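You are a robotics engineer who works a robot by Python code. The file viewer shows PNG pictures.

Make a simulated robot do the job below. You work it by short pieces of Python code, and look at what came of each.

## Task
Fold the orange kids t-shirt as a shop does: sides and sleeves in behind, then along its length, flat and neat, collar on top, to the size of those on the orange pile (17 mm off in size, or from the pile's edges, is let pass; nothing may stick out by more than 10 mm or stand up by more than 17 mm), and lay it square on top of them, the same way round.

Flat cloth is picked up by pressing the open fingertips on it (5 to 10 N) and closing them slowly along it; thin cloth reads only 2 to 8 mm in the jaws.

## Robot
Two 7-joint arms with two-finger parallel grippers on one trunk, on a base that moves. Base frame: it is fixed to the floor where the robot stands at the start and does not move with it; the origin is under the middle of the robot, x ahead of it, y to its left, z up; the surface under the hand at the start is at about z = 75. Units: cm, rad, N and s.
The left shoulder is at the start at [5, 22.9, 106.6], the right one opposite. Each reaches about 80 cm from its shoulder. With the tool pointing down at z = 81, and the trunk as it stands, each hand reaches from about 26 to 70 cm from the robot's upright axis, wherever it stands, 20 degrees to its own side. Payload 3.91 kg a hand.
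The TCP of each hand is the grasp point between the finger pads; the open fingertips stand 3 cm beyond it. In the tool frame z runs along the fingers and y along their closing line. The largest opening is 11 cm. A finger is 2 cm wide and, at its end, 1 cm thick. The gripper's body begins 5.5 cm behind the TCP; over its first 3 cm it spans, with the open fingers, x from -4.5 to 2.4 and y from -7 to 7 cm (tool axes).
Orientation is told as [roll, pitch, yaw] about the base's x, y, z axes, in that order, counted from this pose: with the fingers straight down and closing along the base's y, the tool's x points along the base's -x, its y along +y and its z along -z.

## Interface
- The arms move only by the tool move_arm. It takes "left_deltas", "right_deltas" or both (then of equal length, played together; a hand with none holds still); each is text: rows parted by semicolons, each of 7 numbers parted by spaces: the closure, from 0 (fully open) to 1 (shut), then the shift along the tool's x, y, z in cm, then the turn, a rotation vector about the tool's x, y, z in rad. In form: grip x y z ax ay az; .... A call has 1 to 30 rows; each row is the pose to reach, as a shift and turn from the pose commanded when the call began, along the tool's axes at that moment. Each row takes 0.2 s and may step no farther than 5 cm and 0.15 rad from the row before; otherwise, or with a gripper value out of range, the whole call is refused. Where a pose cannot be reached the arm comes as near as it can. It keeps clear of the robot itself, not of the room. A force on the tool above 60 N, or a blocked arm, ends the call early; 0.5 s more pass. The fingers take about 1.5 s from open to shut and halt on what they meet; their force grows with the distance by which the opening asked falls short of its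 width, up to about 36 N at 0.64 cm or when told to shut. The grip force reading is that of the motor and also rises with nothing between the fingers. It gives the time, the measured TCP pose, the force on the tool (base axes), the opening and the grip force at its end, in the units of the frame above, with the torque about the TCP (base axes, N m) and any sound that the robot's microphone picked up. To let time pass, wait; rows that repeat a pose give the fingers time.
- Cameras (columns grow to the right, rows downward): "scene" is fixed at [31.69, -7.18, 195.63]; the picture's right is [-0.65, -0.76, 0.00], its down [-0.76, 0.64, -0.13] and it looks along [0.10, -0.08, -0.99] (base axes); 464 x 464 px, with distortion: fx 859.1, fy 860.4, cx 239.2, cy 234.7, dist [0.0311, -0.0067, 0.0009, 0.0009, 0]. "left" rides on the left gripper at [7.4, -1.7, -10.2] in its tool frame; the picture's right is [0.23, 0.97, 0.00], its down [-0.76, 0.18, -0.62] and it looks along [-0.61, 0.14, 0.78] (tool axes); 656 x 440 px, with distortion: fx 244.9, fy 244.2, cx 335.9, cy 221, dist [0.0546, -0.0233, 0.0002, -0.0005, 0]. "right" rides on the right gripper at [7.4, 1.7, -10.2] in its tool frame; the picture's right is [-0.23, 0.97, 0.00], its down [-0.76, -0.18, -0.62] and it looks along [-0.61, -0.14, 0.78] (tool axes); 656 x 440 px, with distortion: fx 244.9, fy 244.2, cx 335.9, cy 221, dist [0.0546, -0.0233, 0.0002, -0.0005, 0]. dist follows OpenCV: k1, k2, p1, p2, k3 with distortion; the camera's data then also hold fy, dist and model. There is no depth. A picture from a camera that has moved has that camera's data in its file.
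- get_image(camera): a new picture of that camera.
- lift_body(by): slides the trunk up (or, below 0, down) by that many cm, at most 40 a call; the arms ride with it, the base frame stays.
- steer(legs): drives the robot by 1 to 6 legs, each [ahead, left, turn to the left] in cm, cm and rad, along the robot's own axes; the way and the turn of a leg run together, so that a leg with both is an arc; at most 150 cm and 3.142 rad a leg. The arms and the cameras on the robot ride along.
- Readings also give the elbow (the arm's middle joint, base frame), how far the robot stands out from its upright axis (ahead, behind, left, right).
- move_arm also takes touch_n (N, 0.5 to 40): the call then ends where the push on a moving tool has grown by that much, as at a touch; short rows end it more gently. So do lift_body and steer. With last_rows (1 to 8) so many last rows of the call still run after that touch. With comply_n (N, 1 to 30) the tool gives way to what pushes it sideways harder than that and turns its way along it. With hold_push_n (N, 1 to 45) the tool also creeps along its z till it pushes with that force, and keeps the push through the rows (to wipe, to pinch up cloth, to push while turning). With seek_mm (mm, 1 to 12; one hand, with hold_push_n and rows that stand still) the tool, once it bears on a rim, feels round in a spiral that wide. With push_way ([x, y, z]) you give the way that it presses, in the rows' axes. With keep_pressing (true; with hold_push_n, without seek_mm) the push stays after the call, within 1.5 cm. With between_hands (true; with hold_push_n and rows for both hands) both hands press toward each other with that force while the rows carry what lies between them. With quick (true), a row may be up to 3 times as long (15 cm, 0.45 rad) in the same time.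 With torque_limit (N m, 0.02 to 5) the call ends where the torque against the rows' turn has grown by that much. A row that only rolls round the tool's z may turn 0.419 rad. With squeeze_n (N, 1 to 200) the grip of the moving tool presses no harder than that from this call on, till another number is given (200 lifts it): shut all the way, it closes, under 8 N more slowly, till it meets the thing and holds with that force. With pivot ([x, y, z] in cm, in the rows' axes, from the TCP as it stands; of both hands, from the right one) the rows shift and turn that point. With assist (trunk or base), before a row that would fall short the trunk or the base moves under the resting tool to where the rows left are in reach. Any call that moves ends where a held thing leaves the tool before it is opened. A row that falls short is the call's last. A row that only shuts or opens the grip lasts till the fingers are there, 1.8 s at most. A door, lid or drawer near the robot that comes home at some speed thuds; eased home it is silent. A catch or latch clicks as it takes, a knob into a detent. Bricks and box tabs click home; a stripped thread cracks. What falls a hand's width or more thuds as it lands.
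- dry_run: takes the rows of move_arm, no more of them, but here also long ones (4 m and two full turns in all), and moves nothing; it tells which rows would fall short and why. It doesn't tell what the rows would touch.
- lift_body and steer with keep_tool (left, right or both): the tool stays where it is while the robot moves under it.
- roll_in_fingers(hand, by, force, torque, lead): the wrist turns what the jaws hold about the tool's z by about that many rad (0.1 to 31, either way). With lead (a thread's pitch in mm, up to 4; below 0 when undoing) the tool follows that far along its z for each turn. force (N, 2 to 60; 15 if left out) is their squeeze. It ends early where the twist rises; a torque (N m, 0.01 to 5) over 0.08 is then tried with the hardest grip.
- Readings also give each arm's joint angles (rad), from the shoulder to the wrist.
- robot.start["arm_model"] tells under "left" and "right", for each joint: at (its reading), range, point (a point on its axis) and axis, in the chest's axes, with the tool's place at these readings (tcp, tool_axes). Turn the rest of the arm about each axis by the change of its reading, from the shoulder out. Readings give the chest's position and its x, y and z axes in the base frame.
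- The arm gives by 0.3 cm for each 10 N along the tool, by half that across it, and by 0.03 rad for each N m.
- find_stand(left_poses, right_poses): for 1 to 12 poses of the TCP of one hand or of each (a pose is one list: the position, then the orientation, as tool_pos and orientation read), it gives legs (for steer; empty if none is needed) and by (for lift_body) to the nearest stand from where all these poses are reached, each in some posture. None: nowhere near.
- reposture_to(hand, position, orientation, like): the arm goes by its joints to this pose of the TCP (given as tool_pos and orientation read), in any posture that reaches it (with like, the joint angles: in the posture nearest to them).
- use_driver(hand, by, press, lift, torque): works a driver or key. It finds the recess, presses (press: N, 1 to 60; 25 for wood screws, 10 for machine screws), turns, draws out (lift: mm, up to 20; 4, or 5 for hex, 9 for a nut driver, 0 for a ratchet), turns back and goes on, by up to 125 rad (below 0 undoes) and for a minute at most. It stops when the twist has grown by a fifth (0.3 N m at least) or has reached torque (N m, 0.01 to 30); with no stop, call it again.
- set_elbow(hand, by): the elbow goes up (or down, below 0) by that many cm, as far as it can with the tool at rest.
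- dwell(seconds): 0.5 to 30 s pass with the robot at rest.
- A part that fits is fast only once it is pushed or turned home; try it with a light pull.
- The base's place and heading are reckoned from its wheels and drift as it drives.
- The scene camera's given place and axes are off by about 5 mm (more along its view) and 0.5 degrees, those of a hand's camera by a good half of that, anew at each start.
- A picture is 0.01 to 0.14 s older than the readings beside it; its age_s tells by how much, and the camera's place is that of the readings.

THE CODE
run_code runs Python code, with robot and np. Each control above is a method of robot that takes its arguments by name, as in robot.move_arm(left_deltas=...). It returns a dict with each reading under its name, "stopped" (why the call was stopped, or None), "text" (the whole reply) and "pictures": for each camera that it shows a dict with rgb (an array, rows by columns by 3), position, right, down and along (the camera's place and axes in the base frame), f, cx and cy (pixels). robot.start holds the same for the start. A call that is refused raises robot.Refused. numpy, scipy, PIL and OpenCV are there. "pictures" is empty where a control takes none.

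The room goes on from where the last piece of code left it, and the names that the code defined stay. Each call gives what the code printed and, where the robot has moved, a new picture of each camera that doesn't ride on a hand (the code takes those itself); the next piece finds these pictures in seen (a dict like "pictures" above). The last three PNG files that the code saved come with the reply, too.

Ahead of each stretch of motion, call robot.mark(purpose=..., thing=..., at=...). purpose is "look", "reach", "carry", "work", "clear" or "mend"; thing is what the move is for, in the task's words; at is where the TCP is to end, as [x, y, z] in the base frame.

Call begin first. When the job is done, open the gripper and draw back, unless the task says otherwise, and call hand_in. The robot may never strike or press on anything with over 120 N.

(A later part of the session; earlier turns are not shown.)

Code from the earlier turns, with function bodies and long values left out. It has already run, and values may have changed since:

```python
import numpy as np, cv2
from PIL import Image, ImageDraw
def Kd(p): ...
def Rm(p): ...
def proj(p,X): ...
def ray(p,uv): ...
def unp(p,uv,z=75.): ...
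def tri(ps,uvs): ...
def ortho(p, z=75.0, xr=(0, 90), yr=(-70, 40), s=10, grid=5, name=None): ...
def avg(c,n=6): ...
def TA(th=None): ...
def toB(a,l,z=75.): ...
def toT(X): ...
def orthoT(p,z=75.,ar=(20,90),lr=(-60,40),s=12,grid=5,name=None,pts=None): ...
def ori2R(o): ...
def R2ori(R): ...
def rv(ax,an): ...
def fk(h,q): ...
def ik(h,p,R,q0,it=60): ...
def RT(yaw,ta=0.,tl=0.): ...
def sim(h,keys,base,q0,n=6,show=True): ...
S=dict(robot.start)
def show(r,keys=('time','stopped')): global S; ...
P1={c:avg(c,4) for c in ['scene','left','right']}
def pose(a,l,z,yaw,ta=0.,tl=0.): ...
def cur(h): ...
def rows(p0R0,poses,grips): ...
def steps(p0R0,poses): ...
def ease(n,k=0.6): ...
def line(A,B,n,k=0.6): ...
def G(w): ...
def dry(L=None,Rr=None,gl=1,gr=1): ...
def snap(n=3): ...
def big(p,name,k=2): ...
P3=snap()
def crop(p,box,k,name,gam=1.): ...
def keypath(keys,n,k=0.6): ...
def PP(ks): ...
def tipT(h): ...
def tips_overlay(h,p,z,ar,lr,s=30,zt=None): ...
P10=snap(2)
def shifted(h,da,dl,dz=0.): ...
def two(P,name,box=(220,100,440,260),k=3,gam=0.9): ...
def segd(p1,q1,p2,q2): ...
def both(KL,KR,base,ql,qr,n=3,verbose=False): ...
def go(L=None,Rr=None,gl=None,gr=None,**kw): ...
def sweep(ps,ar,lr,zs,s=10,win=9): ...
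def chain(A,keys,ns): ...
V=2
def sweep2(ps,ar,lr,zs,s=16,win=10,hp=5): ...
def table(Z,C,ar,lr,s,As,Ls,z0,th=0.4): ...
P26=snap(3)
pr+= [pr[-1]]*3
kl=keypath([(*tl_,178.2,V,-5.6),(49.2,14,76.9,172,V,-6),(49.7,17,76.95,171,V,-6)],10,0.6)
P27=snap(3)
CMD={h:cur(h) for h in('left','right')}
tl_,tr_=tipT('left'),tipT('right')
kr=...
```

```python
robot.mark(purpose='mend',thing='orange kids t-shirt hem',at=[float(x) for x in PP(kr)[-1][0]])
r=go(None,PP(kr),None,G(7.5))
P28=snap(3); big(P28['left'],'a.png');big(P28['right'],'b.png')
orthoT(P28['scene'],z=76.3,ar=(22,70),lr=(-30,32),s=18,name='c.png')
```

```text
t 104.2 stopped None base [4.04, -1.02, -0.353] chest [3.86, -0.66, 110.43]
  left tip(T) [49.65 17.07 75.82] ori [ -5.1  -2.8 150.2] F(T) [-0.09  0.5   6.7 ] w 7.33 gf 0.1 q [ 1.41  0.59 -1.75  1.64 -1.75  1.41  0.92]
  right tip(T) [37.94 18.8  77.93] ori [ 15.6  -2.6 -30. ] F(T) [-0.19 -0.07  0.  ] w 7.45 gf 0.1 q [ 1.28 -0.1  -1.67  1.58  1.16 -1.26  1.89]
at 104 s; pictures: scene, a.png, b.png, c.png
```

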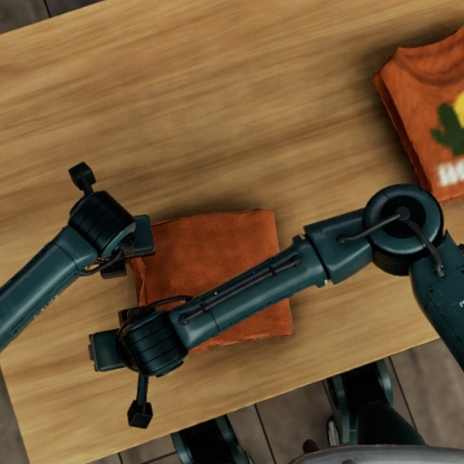

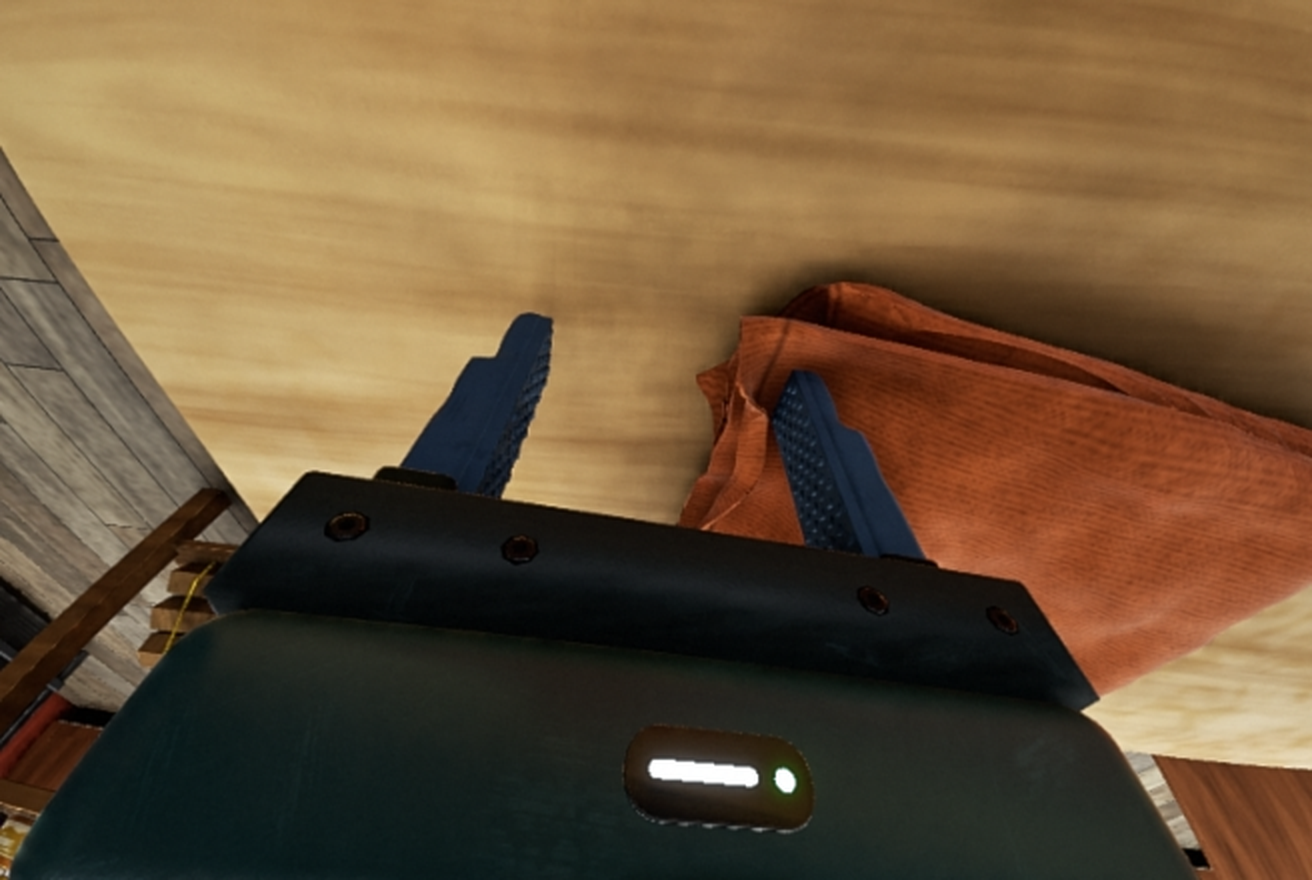

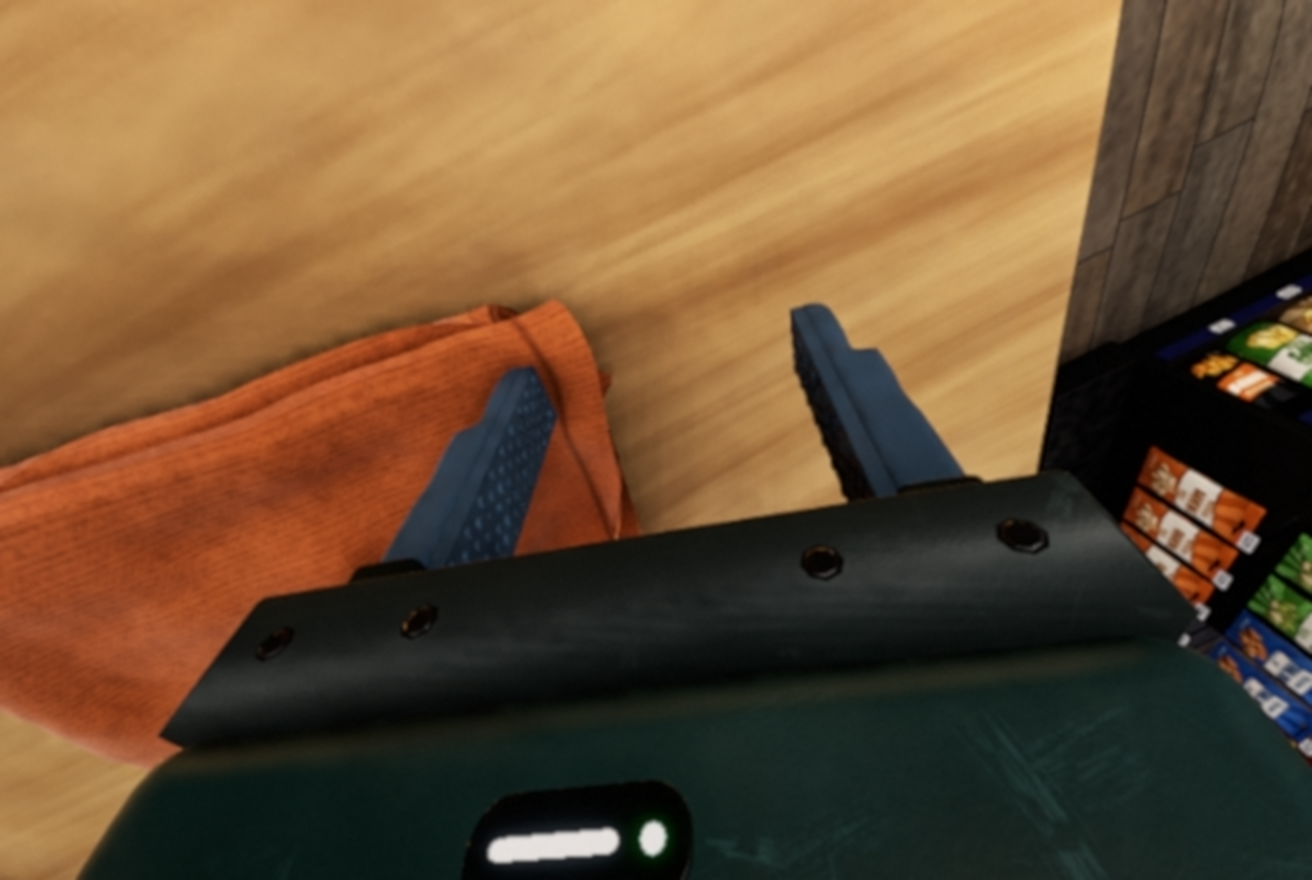

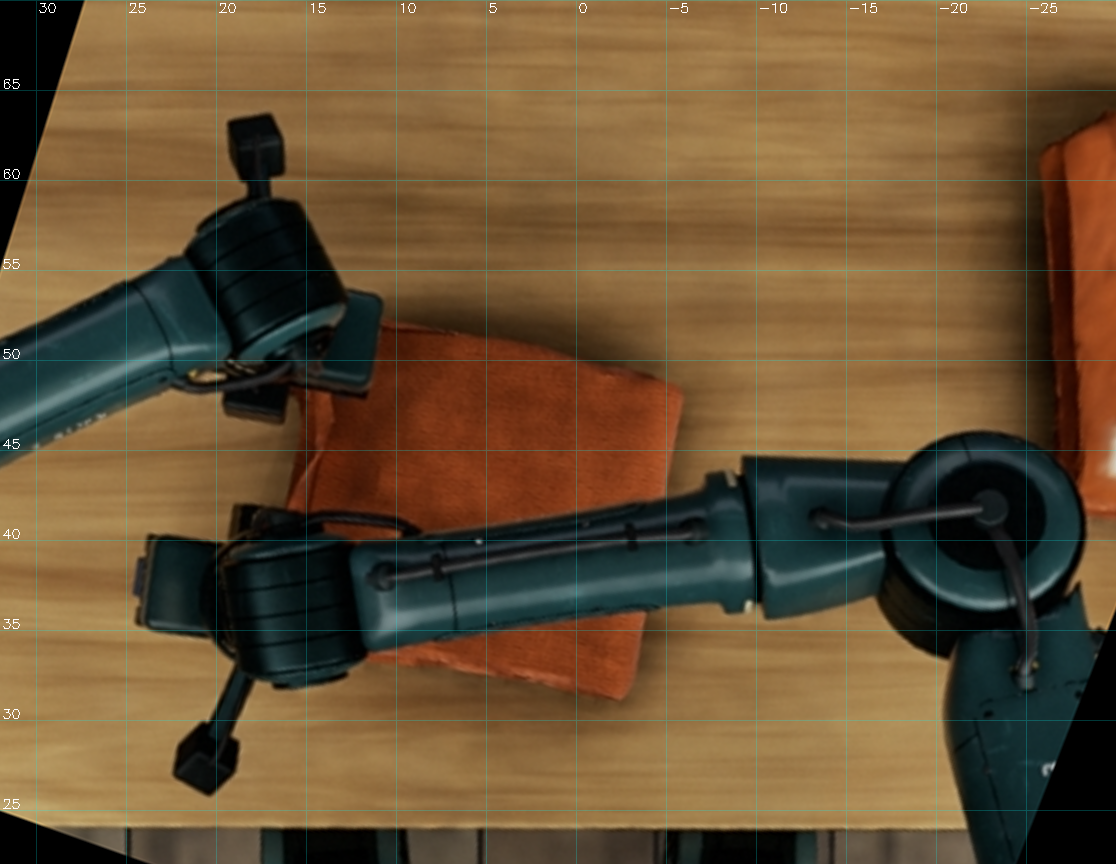

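```python
ims=[]
for p,box in((P3['right'],(330,0,560,80)),(P10['right'],(0,0,400,130)),(P1['left'],(0,90,120,220))):
    a=(255*(p['rgb']/255.)**0.75).astype(np.uint8); im=Image.fromarray(a).crop(box); k=1200/im.width if im.width>200 else 4
    im=im.resize((int(im.width*k),int(im.height*k)),Image.BICUBIC); c=Image.new('RGB',(1200,im.height)); c.paste(im,(0,0)); ims.append(np.array(c))
Image.fromarray(np.vstack(ims)).save('a.png')
Image.fromarray(np.hstack([orthoT(P28['left'],z=75.9,ar=(40,58),lr=(0,20),s=32,grid=1),orthoT(P28['right'],z=75.9,ar=(28,46),lr=(0,20),s=32,grid=1)])).save('b.png')
```

```text
at 104 s; pictures: a.png, b.png
```

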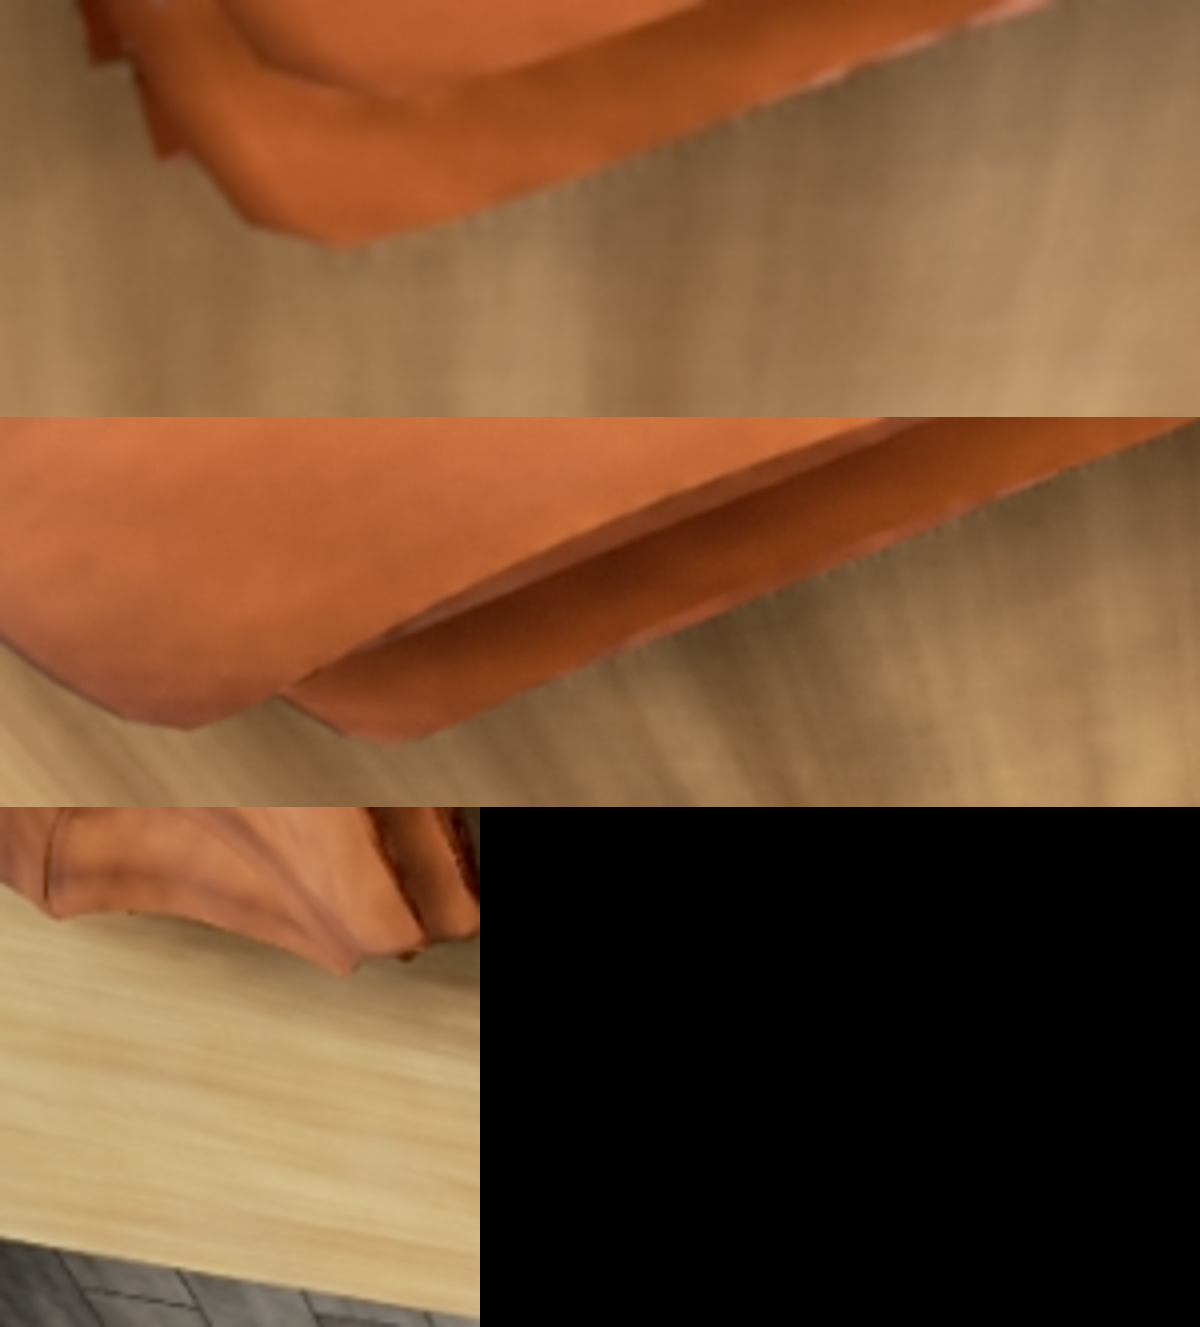

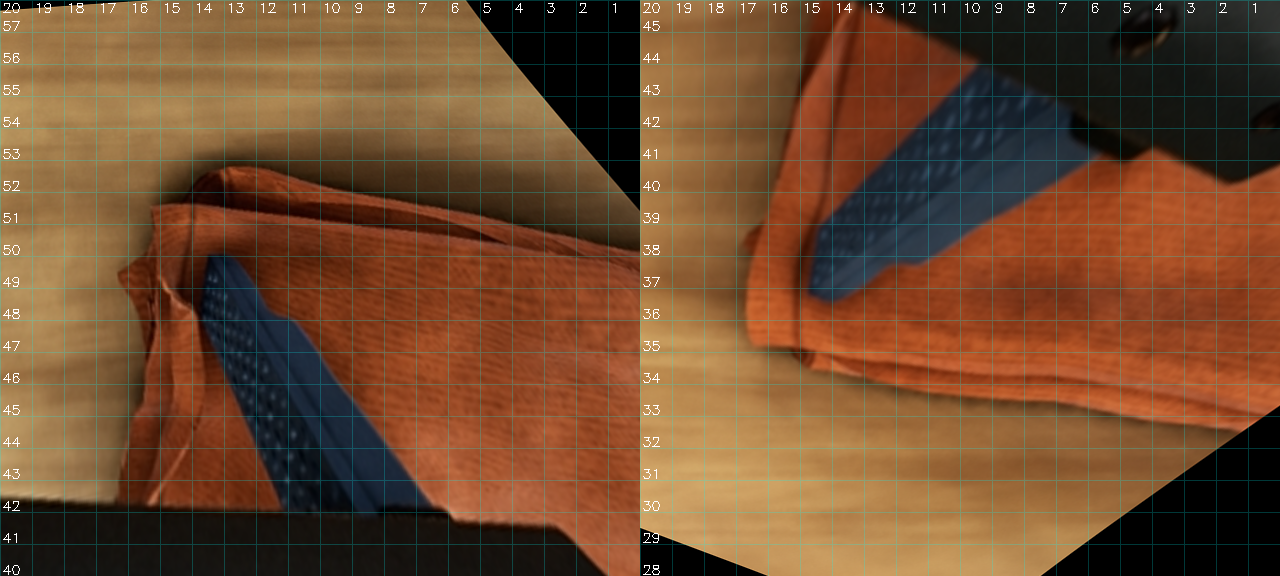

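```python
CMD={h:cur(h) for h in('left','right')}
tl_,tr_=tipT('left'),tipT('right')
kl=keypath([(*tl_,171,V,-5.3),(49.6,16.8,78.5,171,V,-5),(49,12,81,170,V,-5),(47,1,81,169,V,-7),(46.2,-3.85,79.2,169,V,-8)],14,0.7)
kr=keypath([(*tr_,-9,-5,-15),(37.8,18.4,80,-9,-5,-14),(37,13.5,81.6,-10,-4,-11),(35.1,2.4,81.5,-11,-V,-8),(34.3,-2.4,79.6,-11,-V,-8)],14,0.7)
g=[G(7.5)]*3+[G(7),G(6.5)]+[G(6)]*9
dry(PP(kl),PP(kr),g,g)
robot.mark(purpose='reach',thing='folded orange kids t-shirt',at=[float(x) for x in pose(46.2,-3.85,75.8,169,V,-8)[0]])
r=go(PP(kl),PP(kr),g,g)
P29=snap(4); big(P29['left'],'a.png');big(P29['right'],'b.png')
orthoT(P29['scene'],z=76.0,ar=(22,70),lr=(-30,32),s=18,name='c.png')
```

```text
L steps [2.52 0.01]
R steps [2.37 0.02]
every row is in reach
t 107.5 stopped None base [4.04, -1.02, -0.353] chest [3.91, -0.68, 110.55]
  left tip(T) [46.13 -3.78 78.57] ori [ -8.2  -3.6 148. ] F(T) [-0.07  0.19 -0.3 ] w 5.97 gf 0.1 q [ 1.42 -0.02 -1.71  1.35 -1.69  1.56  1.18]
  right tip(T) [34.38 -2.42 79.61] ori [  8.3  -0.6 -31.8] F(T) [-0.01  0.32  0.2 ] w 5.97 gf 0.1 q [ 1.33  0.52 -1.68  2.21  1.2  -1.38  1.92]
at 108 s; pictures: scene, a.png, b.png, c.png
```

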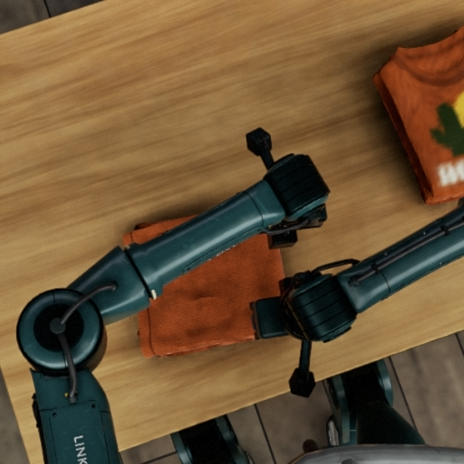

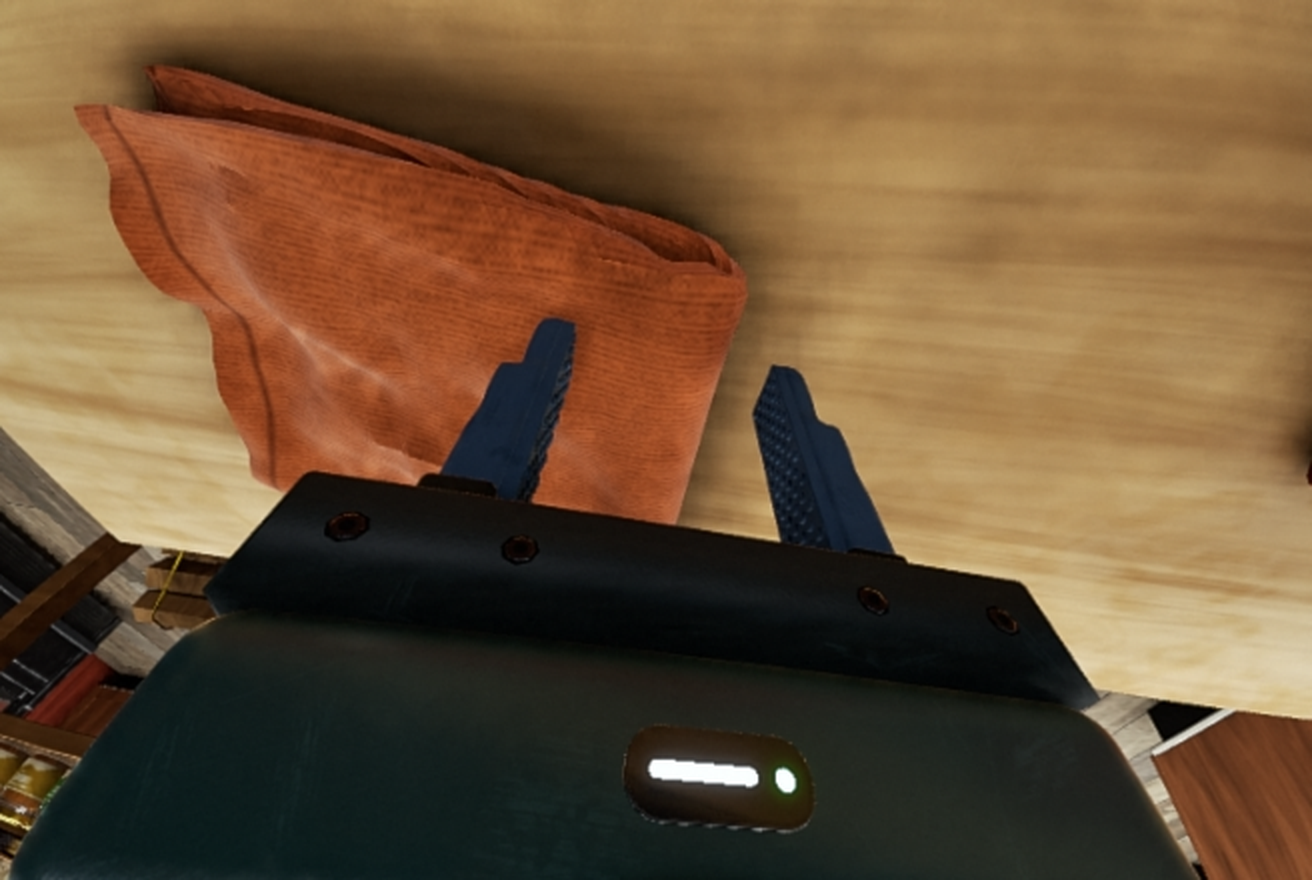

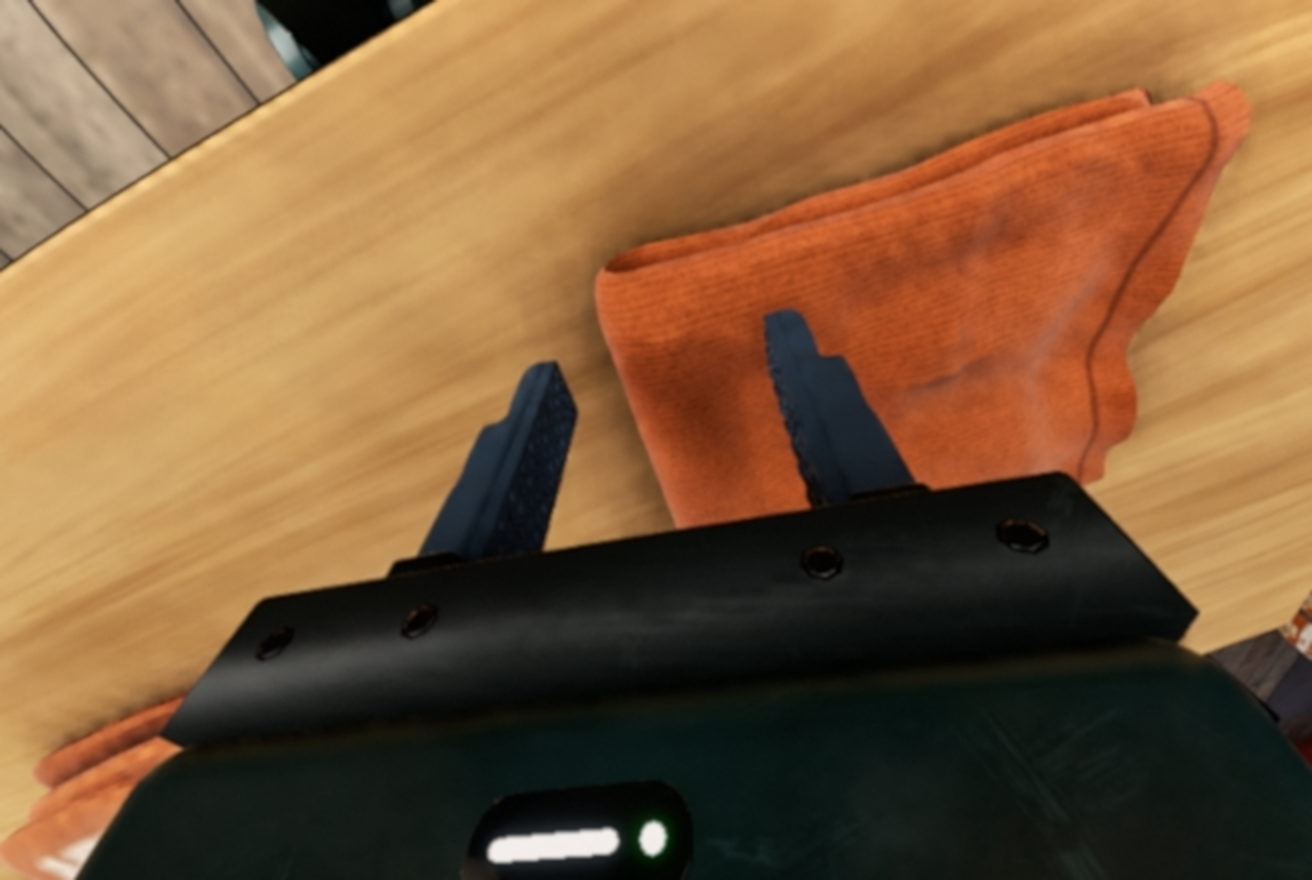

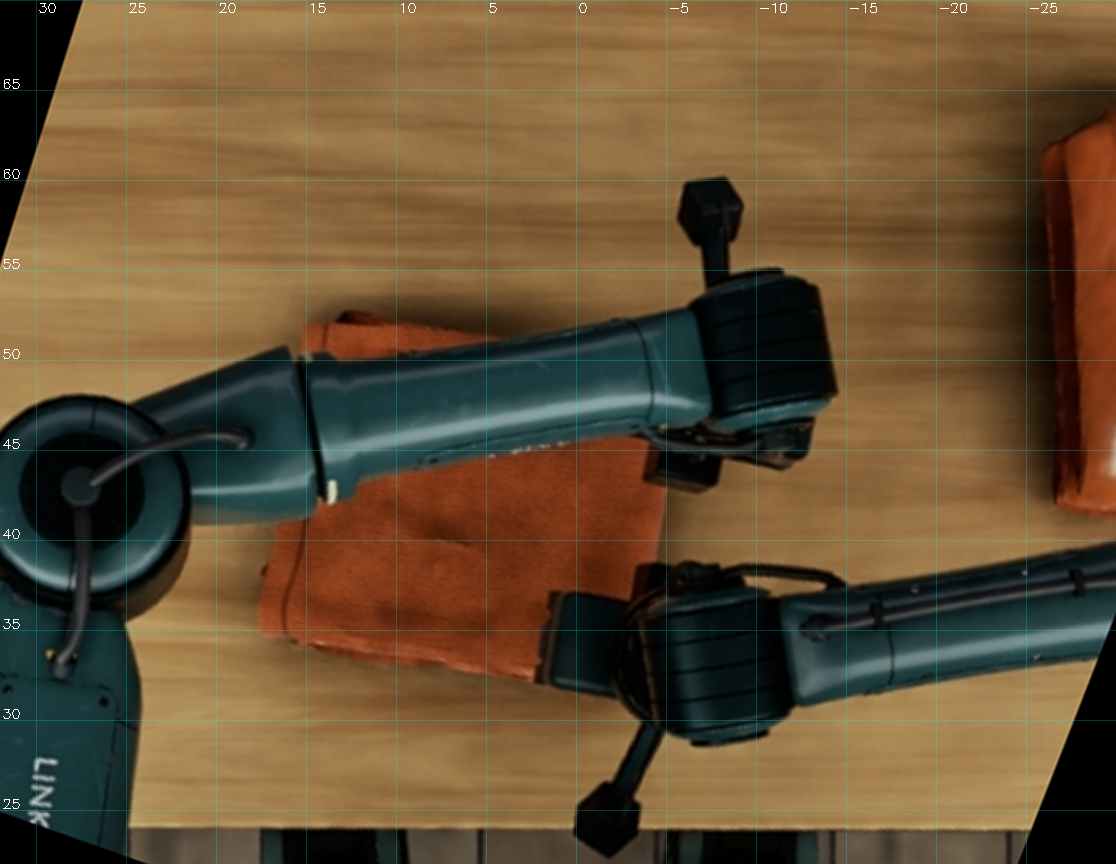

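```python
Image.fromarray(np.hstack([tips_overlay('left',P29['left'],75.9,(38,58),(-12,8)),tips_overlay('right',P29['right'],75.7,(26,46),(-10,10))])).save('a.png')
def T3(pp,uv):
    X,e=tri(pp,[(u/2,v/2) for u,v in uv]); return toT(X).round(2),round(e[0],2)
print('far hem corner',T3([P28['left'],P29['left']],[(741,316),(75,106)]))
print('far shoulder corner',T3([P28['left'],P29['left']],[(833,283),(150,66)]))
print('near hem corner',T3([P28['right'],P29['right']],[(553,298),(1230,83)]))
print('near shoulder corner',T3([P28['right'],P29['right']],[(490,305),(1143,89)]))
print('near nose corner',T3([P27['right'],P29['right']],[(177,334),(606,269)]))
print('far nose corner',T3([P29['scene'],P29['left']],[2*proj(P28['scene'],toB(48.5,-5.8,76.3)),(735,268)]))
crop(P29['left'],(280,80,420,200),8,'b.png',0.8);crop(P29['right'],(270,90,410,210),8,'c.png',0.8)
```

```text
far hem corner (array([51.55, 15.3 , 76.1 ]), 0.09)
far shoulder corner (array([52.45, 12.88, 75.21]), 0.01)
near hem corner (array([35.23, 16.49, 76.51]), 0.23)
near shoulder corner (array([34.81, 14.65, 75.46]), 0.1)
near nose corner (array([31.66, -3.09, 77.46]), 0.07)
far nose corner (array([48.5 , -5.53, 76.68]), 0.25)
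at 108 s; pictures: a.png, b.png, c.png
```

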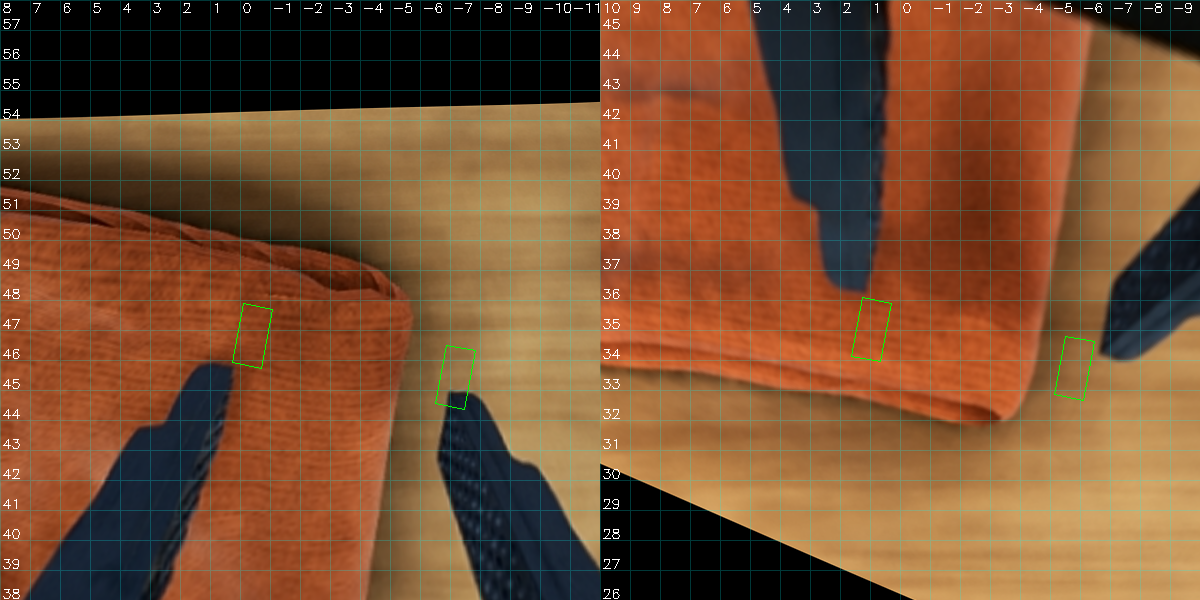

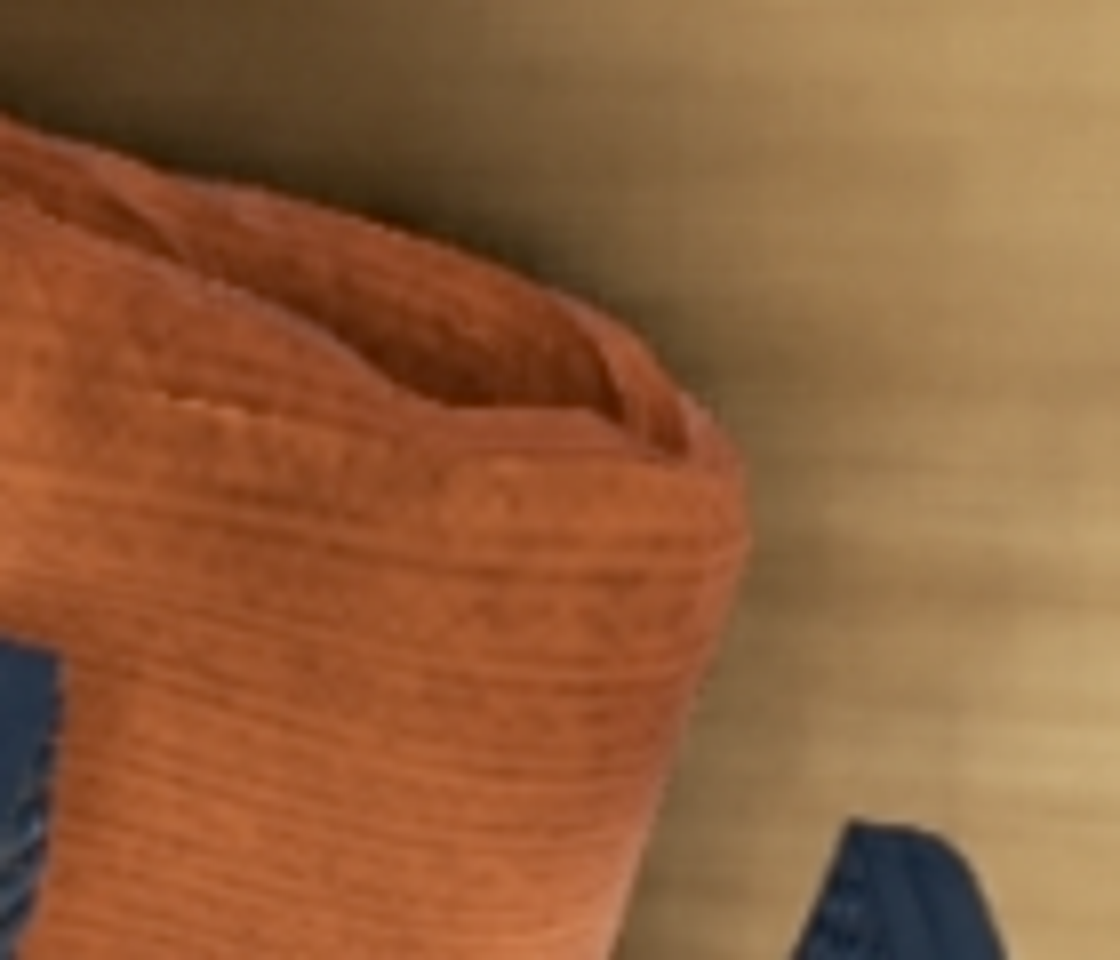

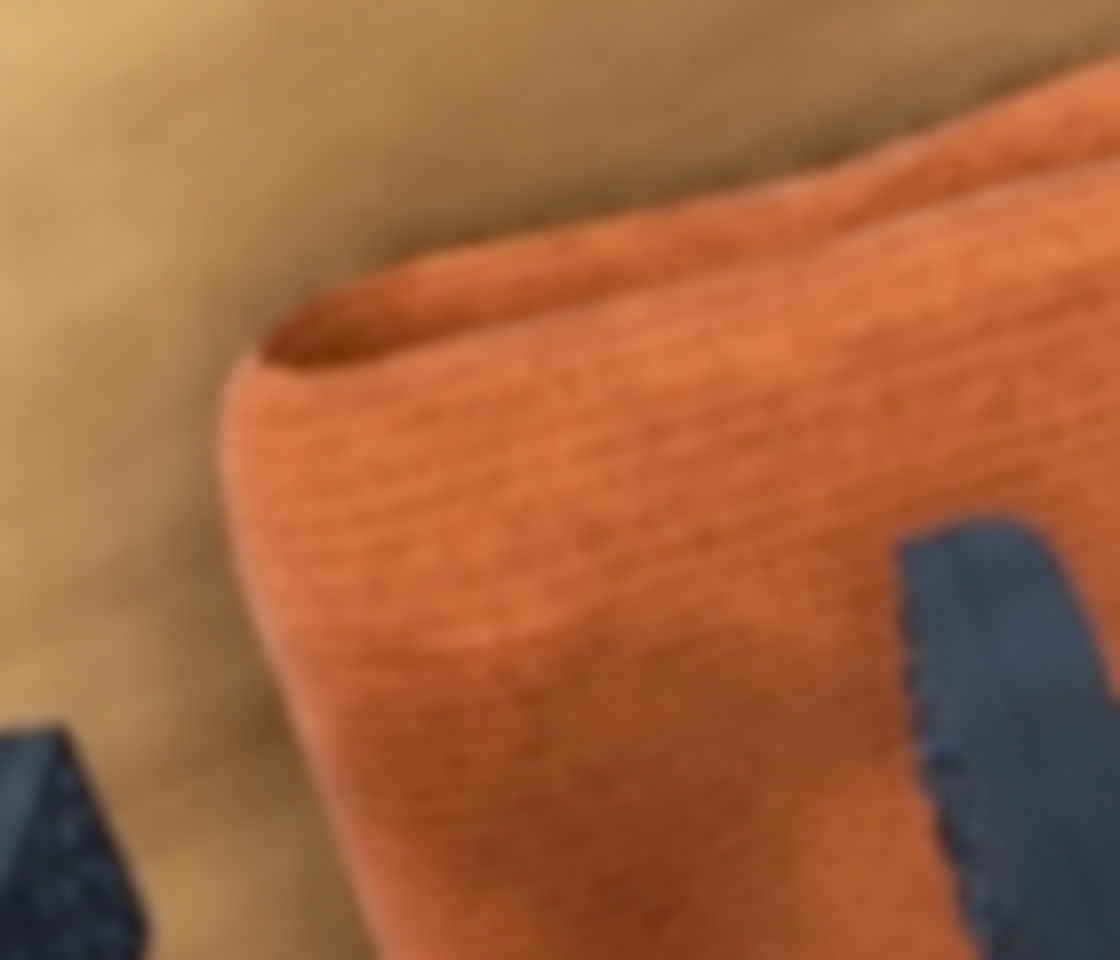

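```python
U=np.array([0.19,0.982])
robot.mark(purpose='reach',thing='folded orange kids t-shirt',at=[float(x) for x in pose(46.15,-4.0,75.65,169,V,-8)[0]])
pl=line(CMD['left'],pose(46.15,-3.95,75.65,169,V,-8),5);pr=line(CMD['right'],pose(34.4,-2.55,76.05,-11,-V,-8),5)
ws=[5.0,4.5,4.0,3.5,3.0]; sh=[0.1,0.15,0.05,-0.15,-0.4]; dz=[0.02,0.05,0.08,0.11,0.14]
pl+=[pose(46.15+s*U[0],-3.95+s*U[1],75.65+d,169,V,-8) for s,d in zip(sh,dz)]
pr+=[pose(34.4+s*U[0],-2.55+s*U[1],76.05+d,-11,-V,-8) for s,d in zip(sh,dz)]
g=[G(5.5)]*5+[G(w) for w in ws]
dry(pl,pr,g,g)
r=go(pl,pr,g,g)
P30=snap(4); big(P30['left'],'a.png');big(P30['right'],'b.png')
orthoT(P30['scene'],z=76.0,ar=(22,70),lr=(-30,32),s=18,name='c.png')
```

```text
L steps [0.77 0.  ]
R steps [0.95 0.  ]
every row is in reach
t 110.3 stopped None base [4.04, -1.02, -0.353] chest [3.89, -0.69, 110.5]
  left tip(T) [46.06 -4.39 75.87] ori [ -7.5  -3.8 148. ] F(T) [0.25 0.74 0.5 ] w 2.92 gf 0.5 q [ 1.37 -0.04 -1.74  1.29 -1.72  1.51  1.16]
  right tip(T) [34.28 -2.98 76.19] ori [  8.4  -0.1 -31.8] F(T) [-0.14  0.37  0.  ] w 2.89 gf 0.2 q [ 1.28  0.53 -1.75  2.18  1.13 -1.32  1.9 ]
at 112 s; pictures: scene, a.png, b.png, c.png
```

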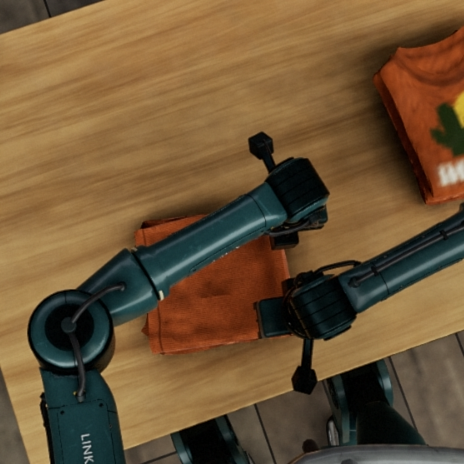

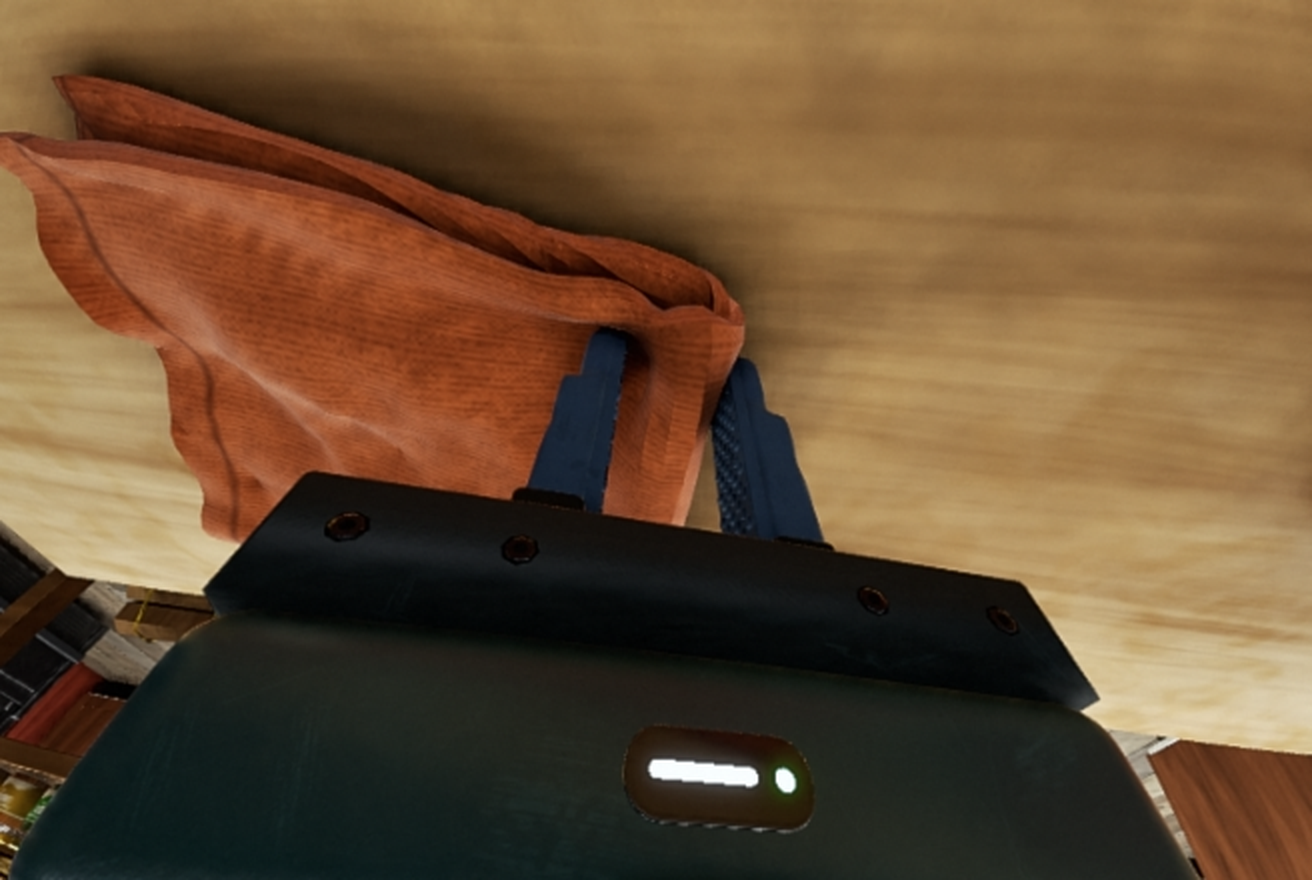

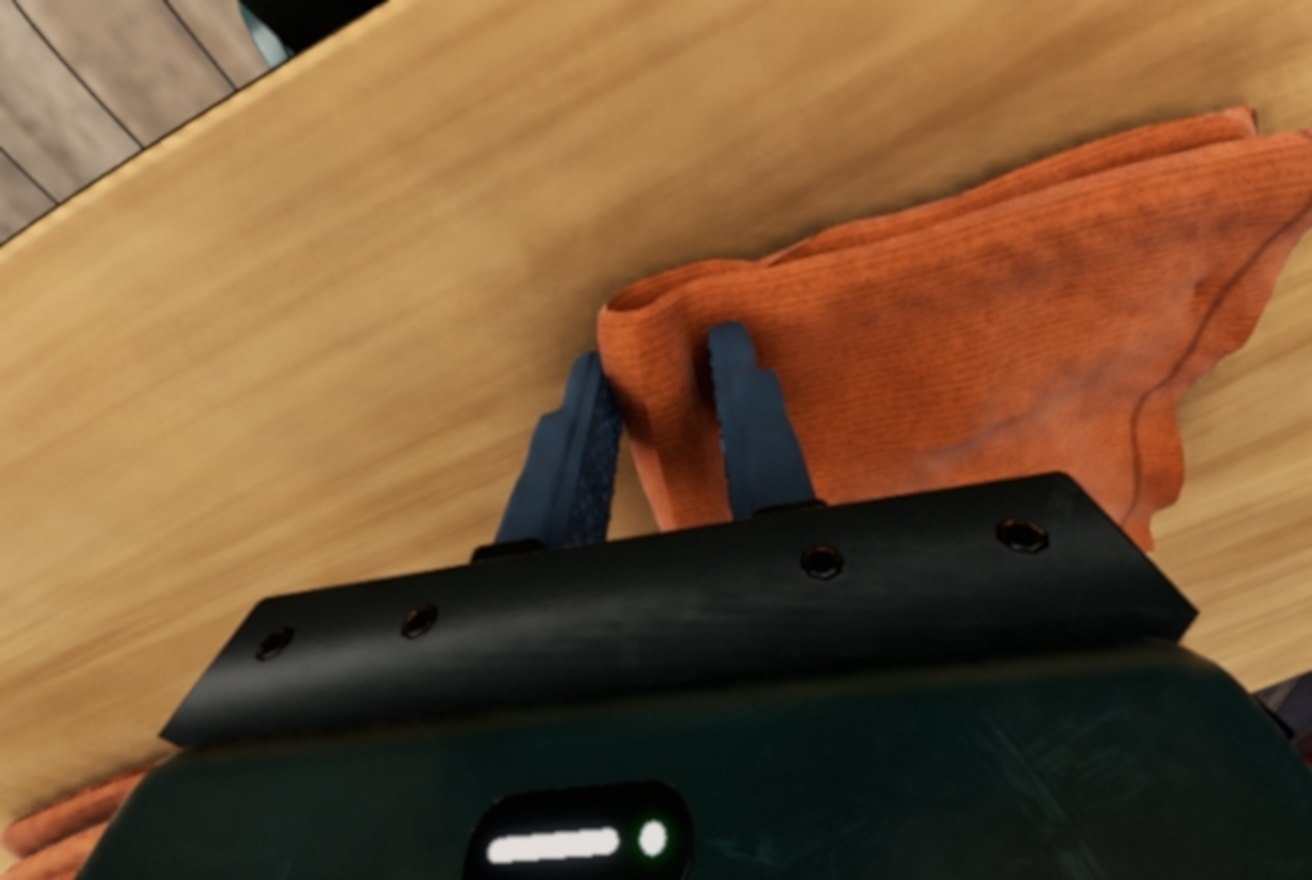

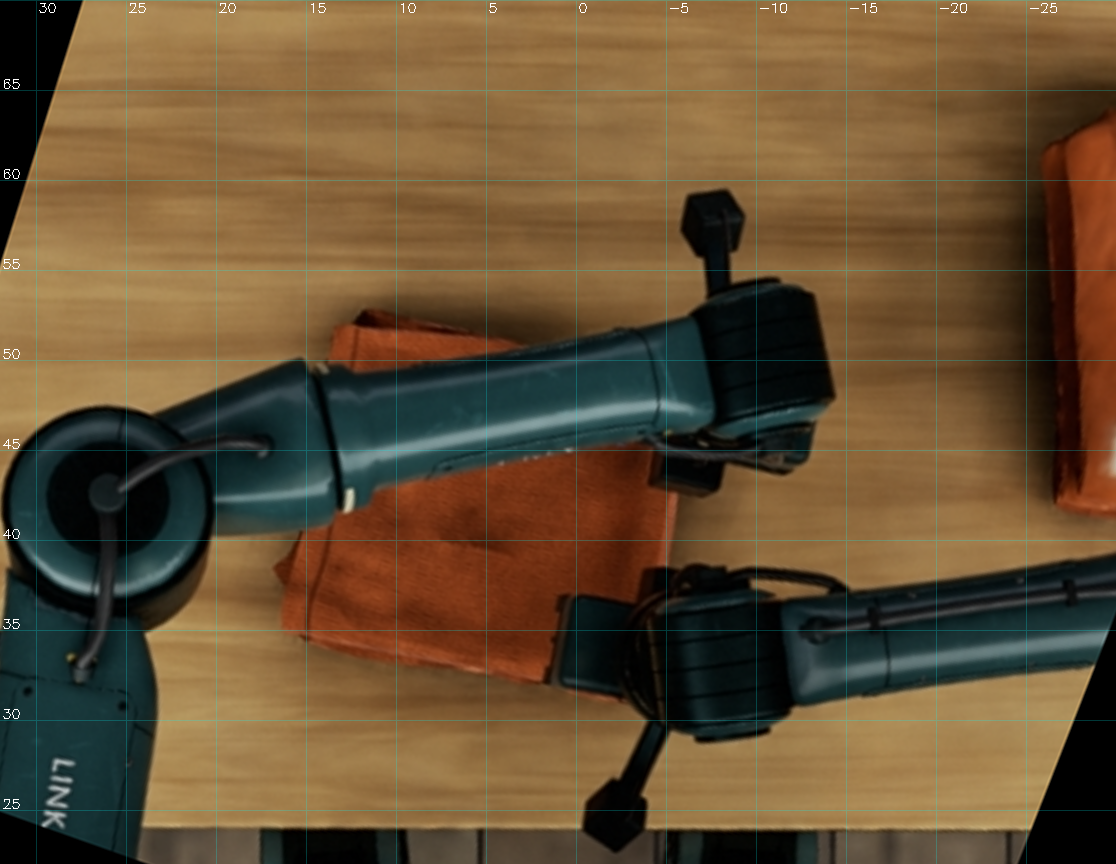

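```python
robot.mark(purpose='work',thing='folded orange kids t-shirt',at=[float(x) for x in cur('left')[0]])
ws=[2.5,2.0,1.5,0]; sh=[-0.2,-0.4,-0.6,-0.8]; dz=[0.02,0.04,0.06,0.08]
pl=[shifted('left',s*U[0],s*U[1],d) for s,d in zip(sh,dz)];pr=[shifted('right',s*U[0],s*U[1],d) for s,d in zip(sh,dz)]
g=[G(w) for w in ws]
r=go(pl,pr,g,g)
P31=snap(4); big(P31['left'],'a.png');big(P31['right'],'b.png')
orthoT(P31['scene'],z=76.0,ar=(22,70),lr=(-30,32),s=18,name='c.png')
```

```text
t 112.7 stopped None base [4.05, -1.02, -0.353] chest [3.89, -0.67, 110.5]
  left tip(T) [45.91 -5.13 75.99] ori [ -7.6  -3.9 148. ] F(T) [-0.29  0.75  0.6 ] w 0.74 gf 14.9 q [ 1.37 -0.07 -1.74  1.27 -1.71  1.52  1.16]
  right tip(T) [34.18 -3.75 76.36] ori [  8.6  -0.2 -31.8] F(T) [0.27 0.96 2.4 ] w 0.7 gf 17.8 q [ 1.28  0.56 -1.75  2.2   1.12 -1.31  1.89]
at 115 s; pictures: scene, a.png, b.png, c.png
```

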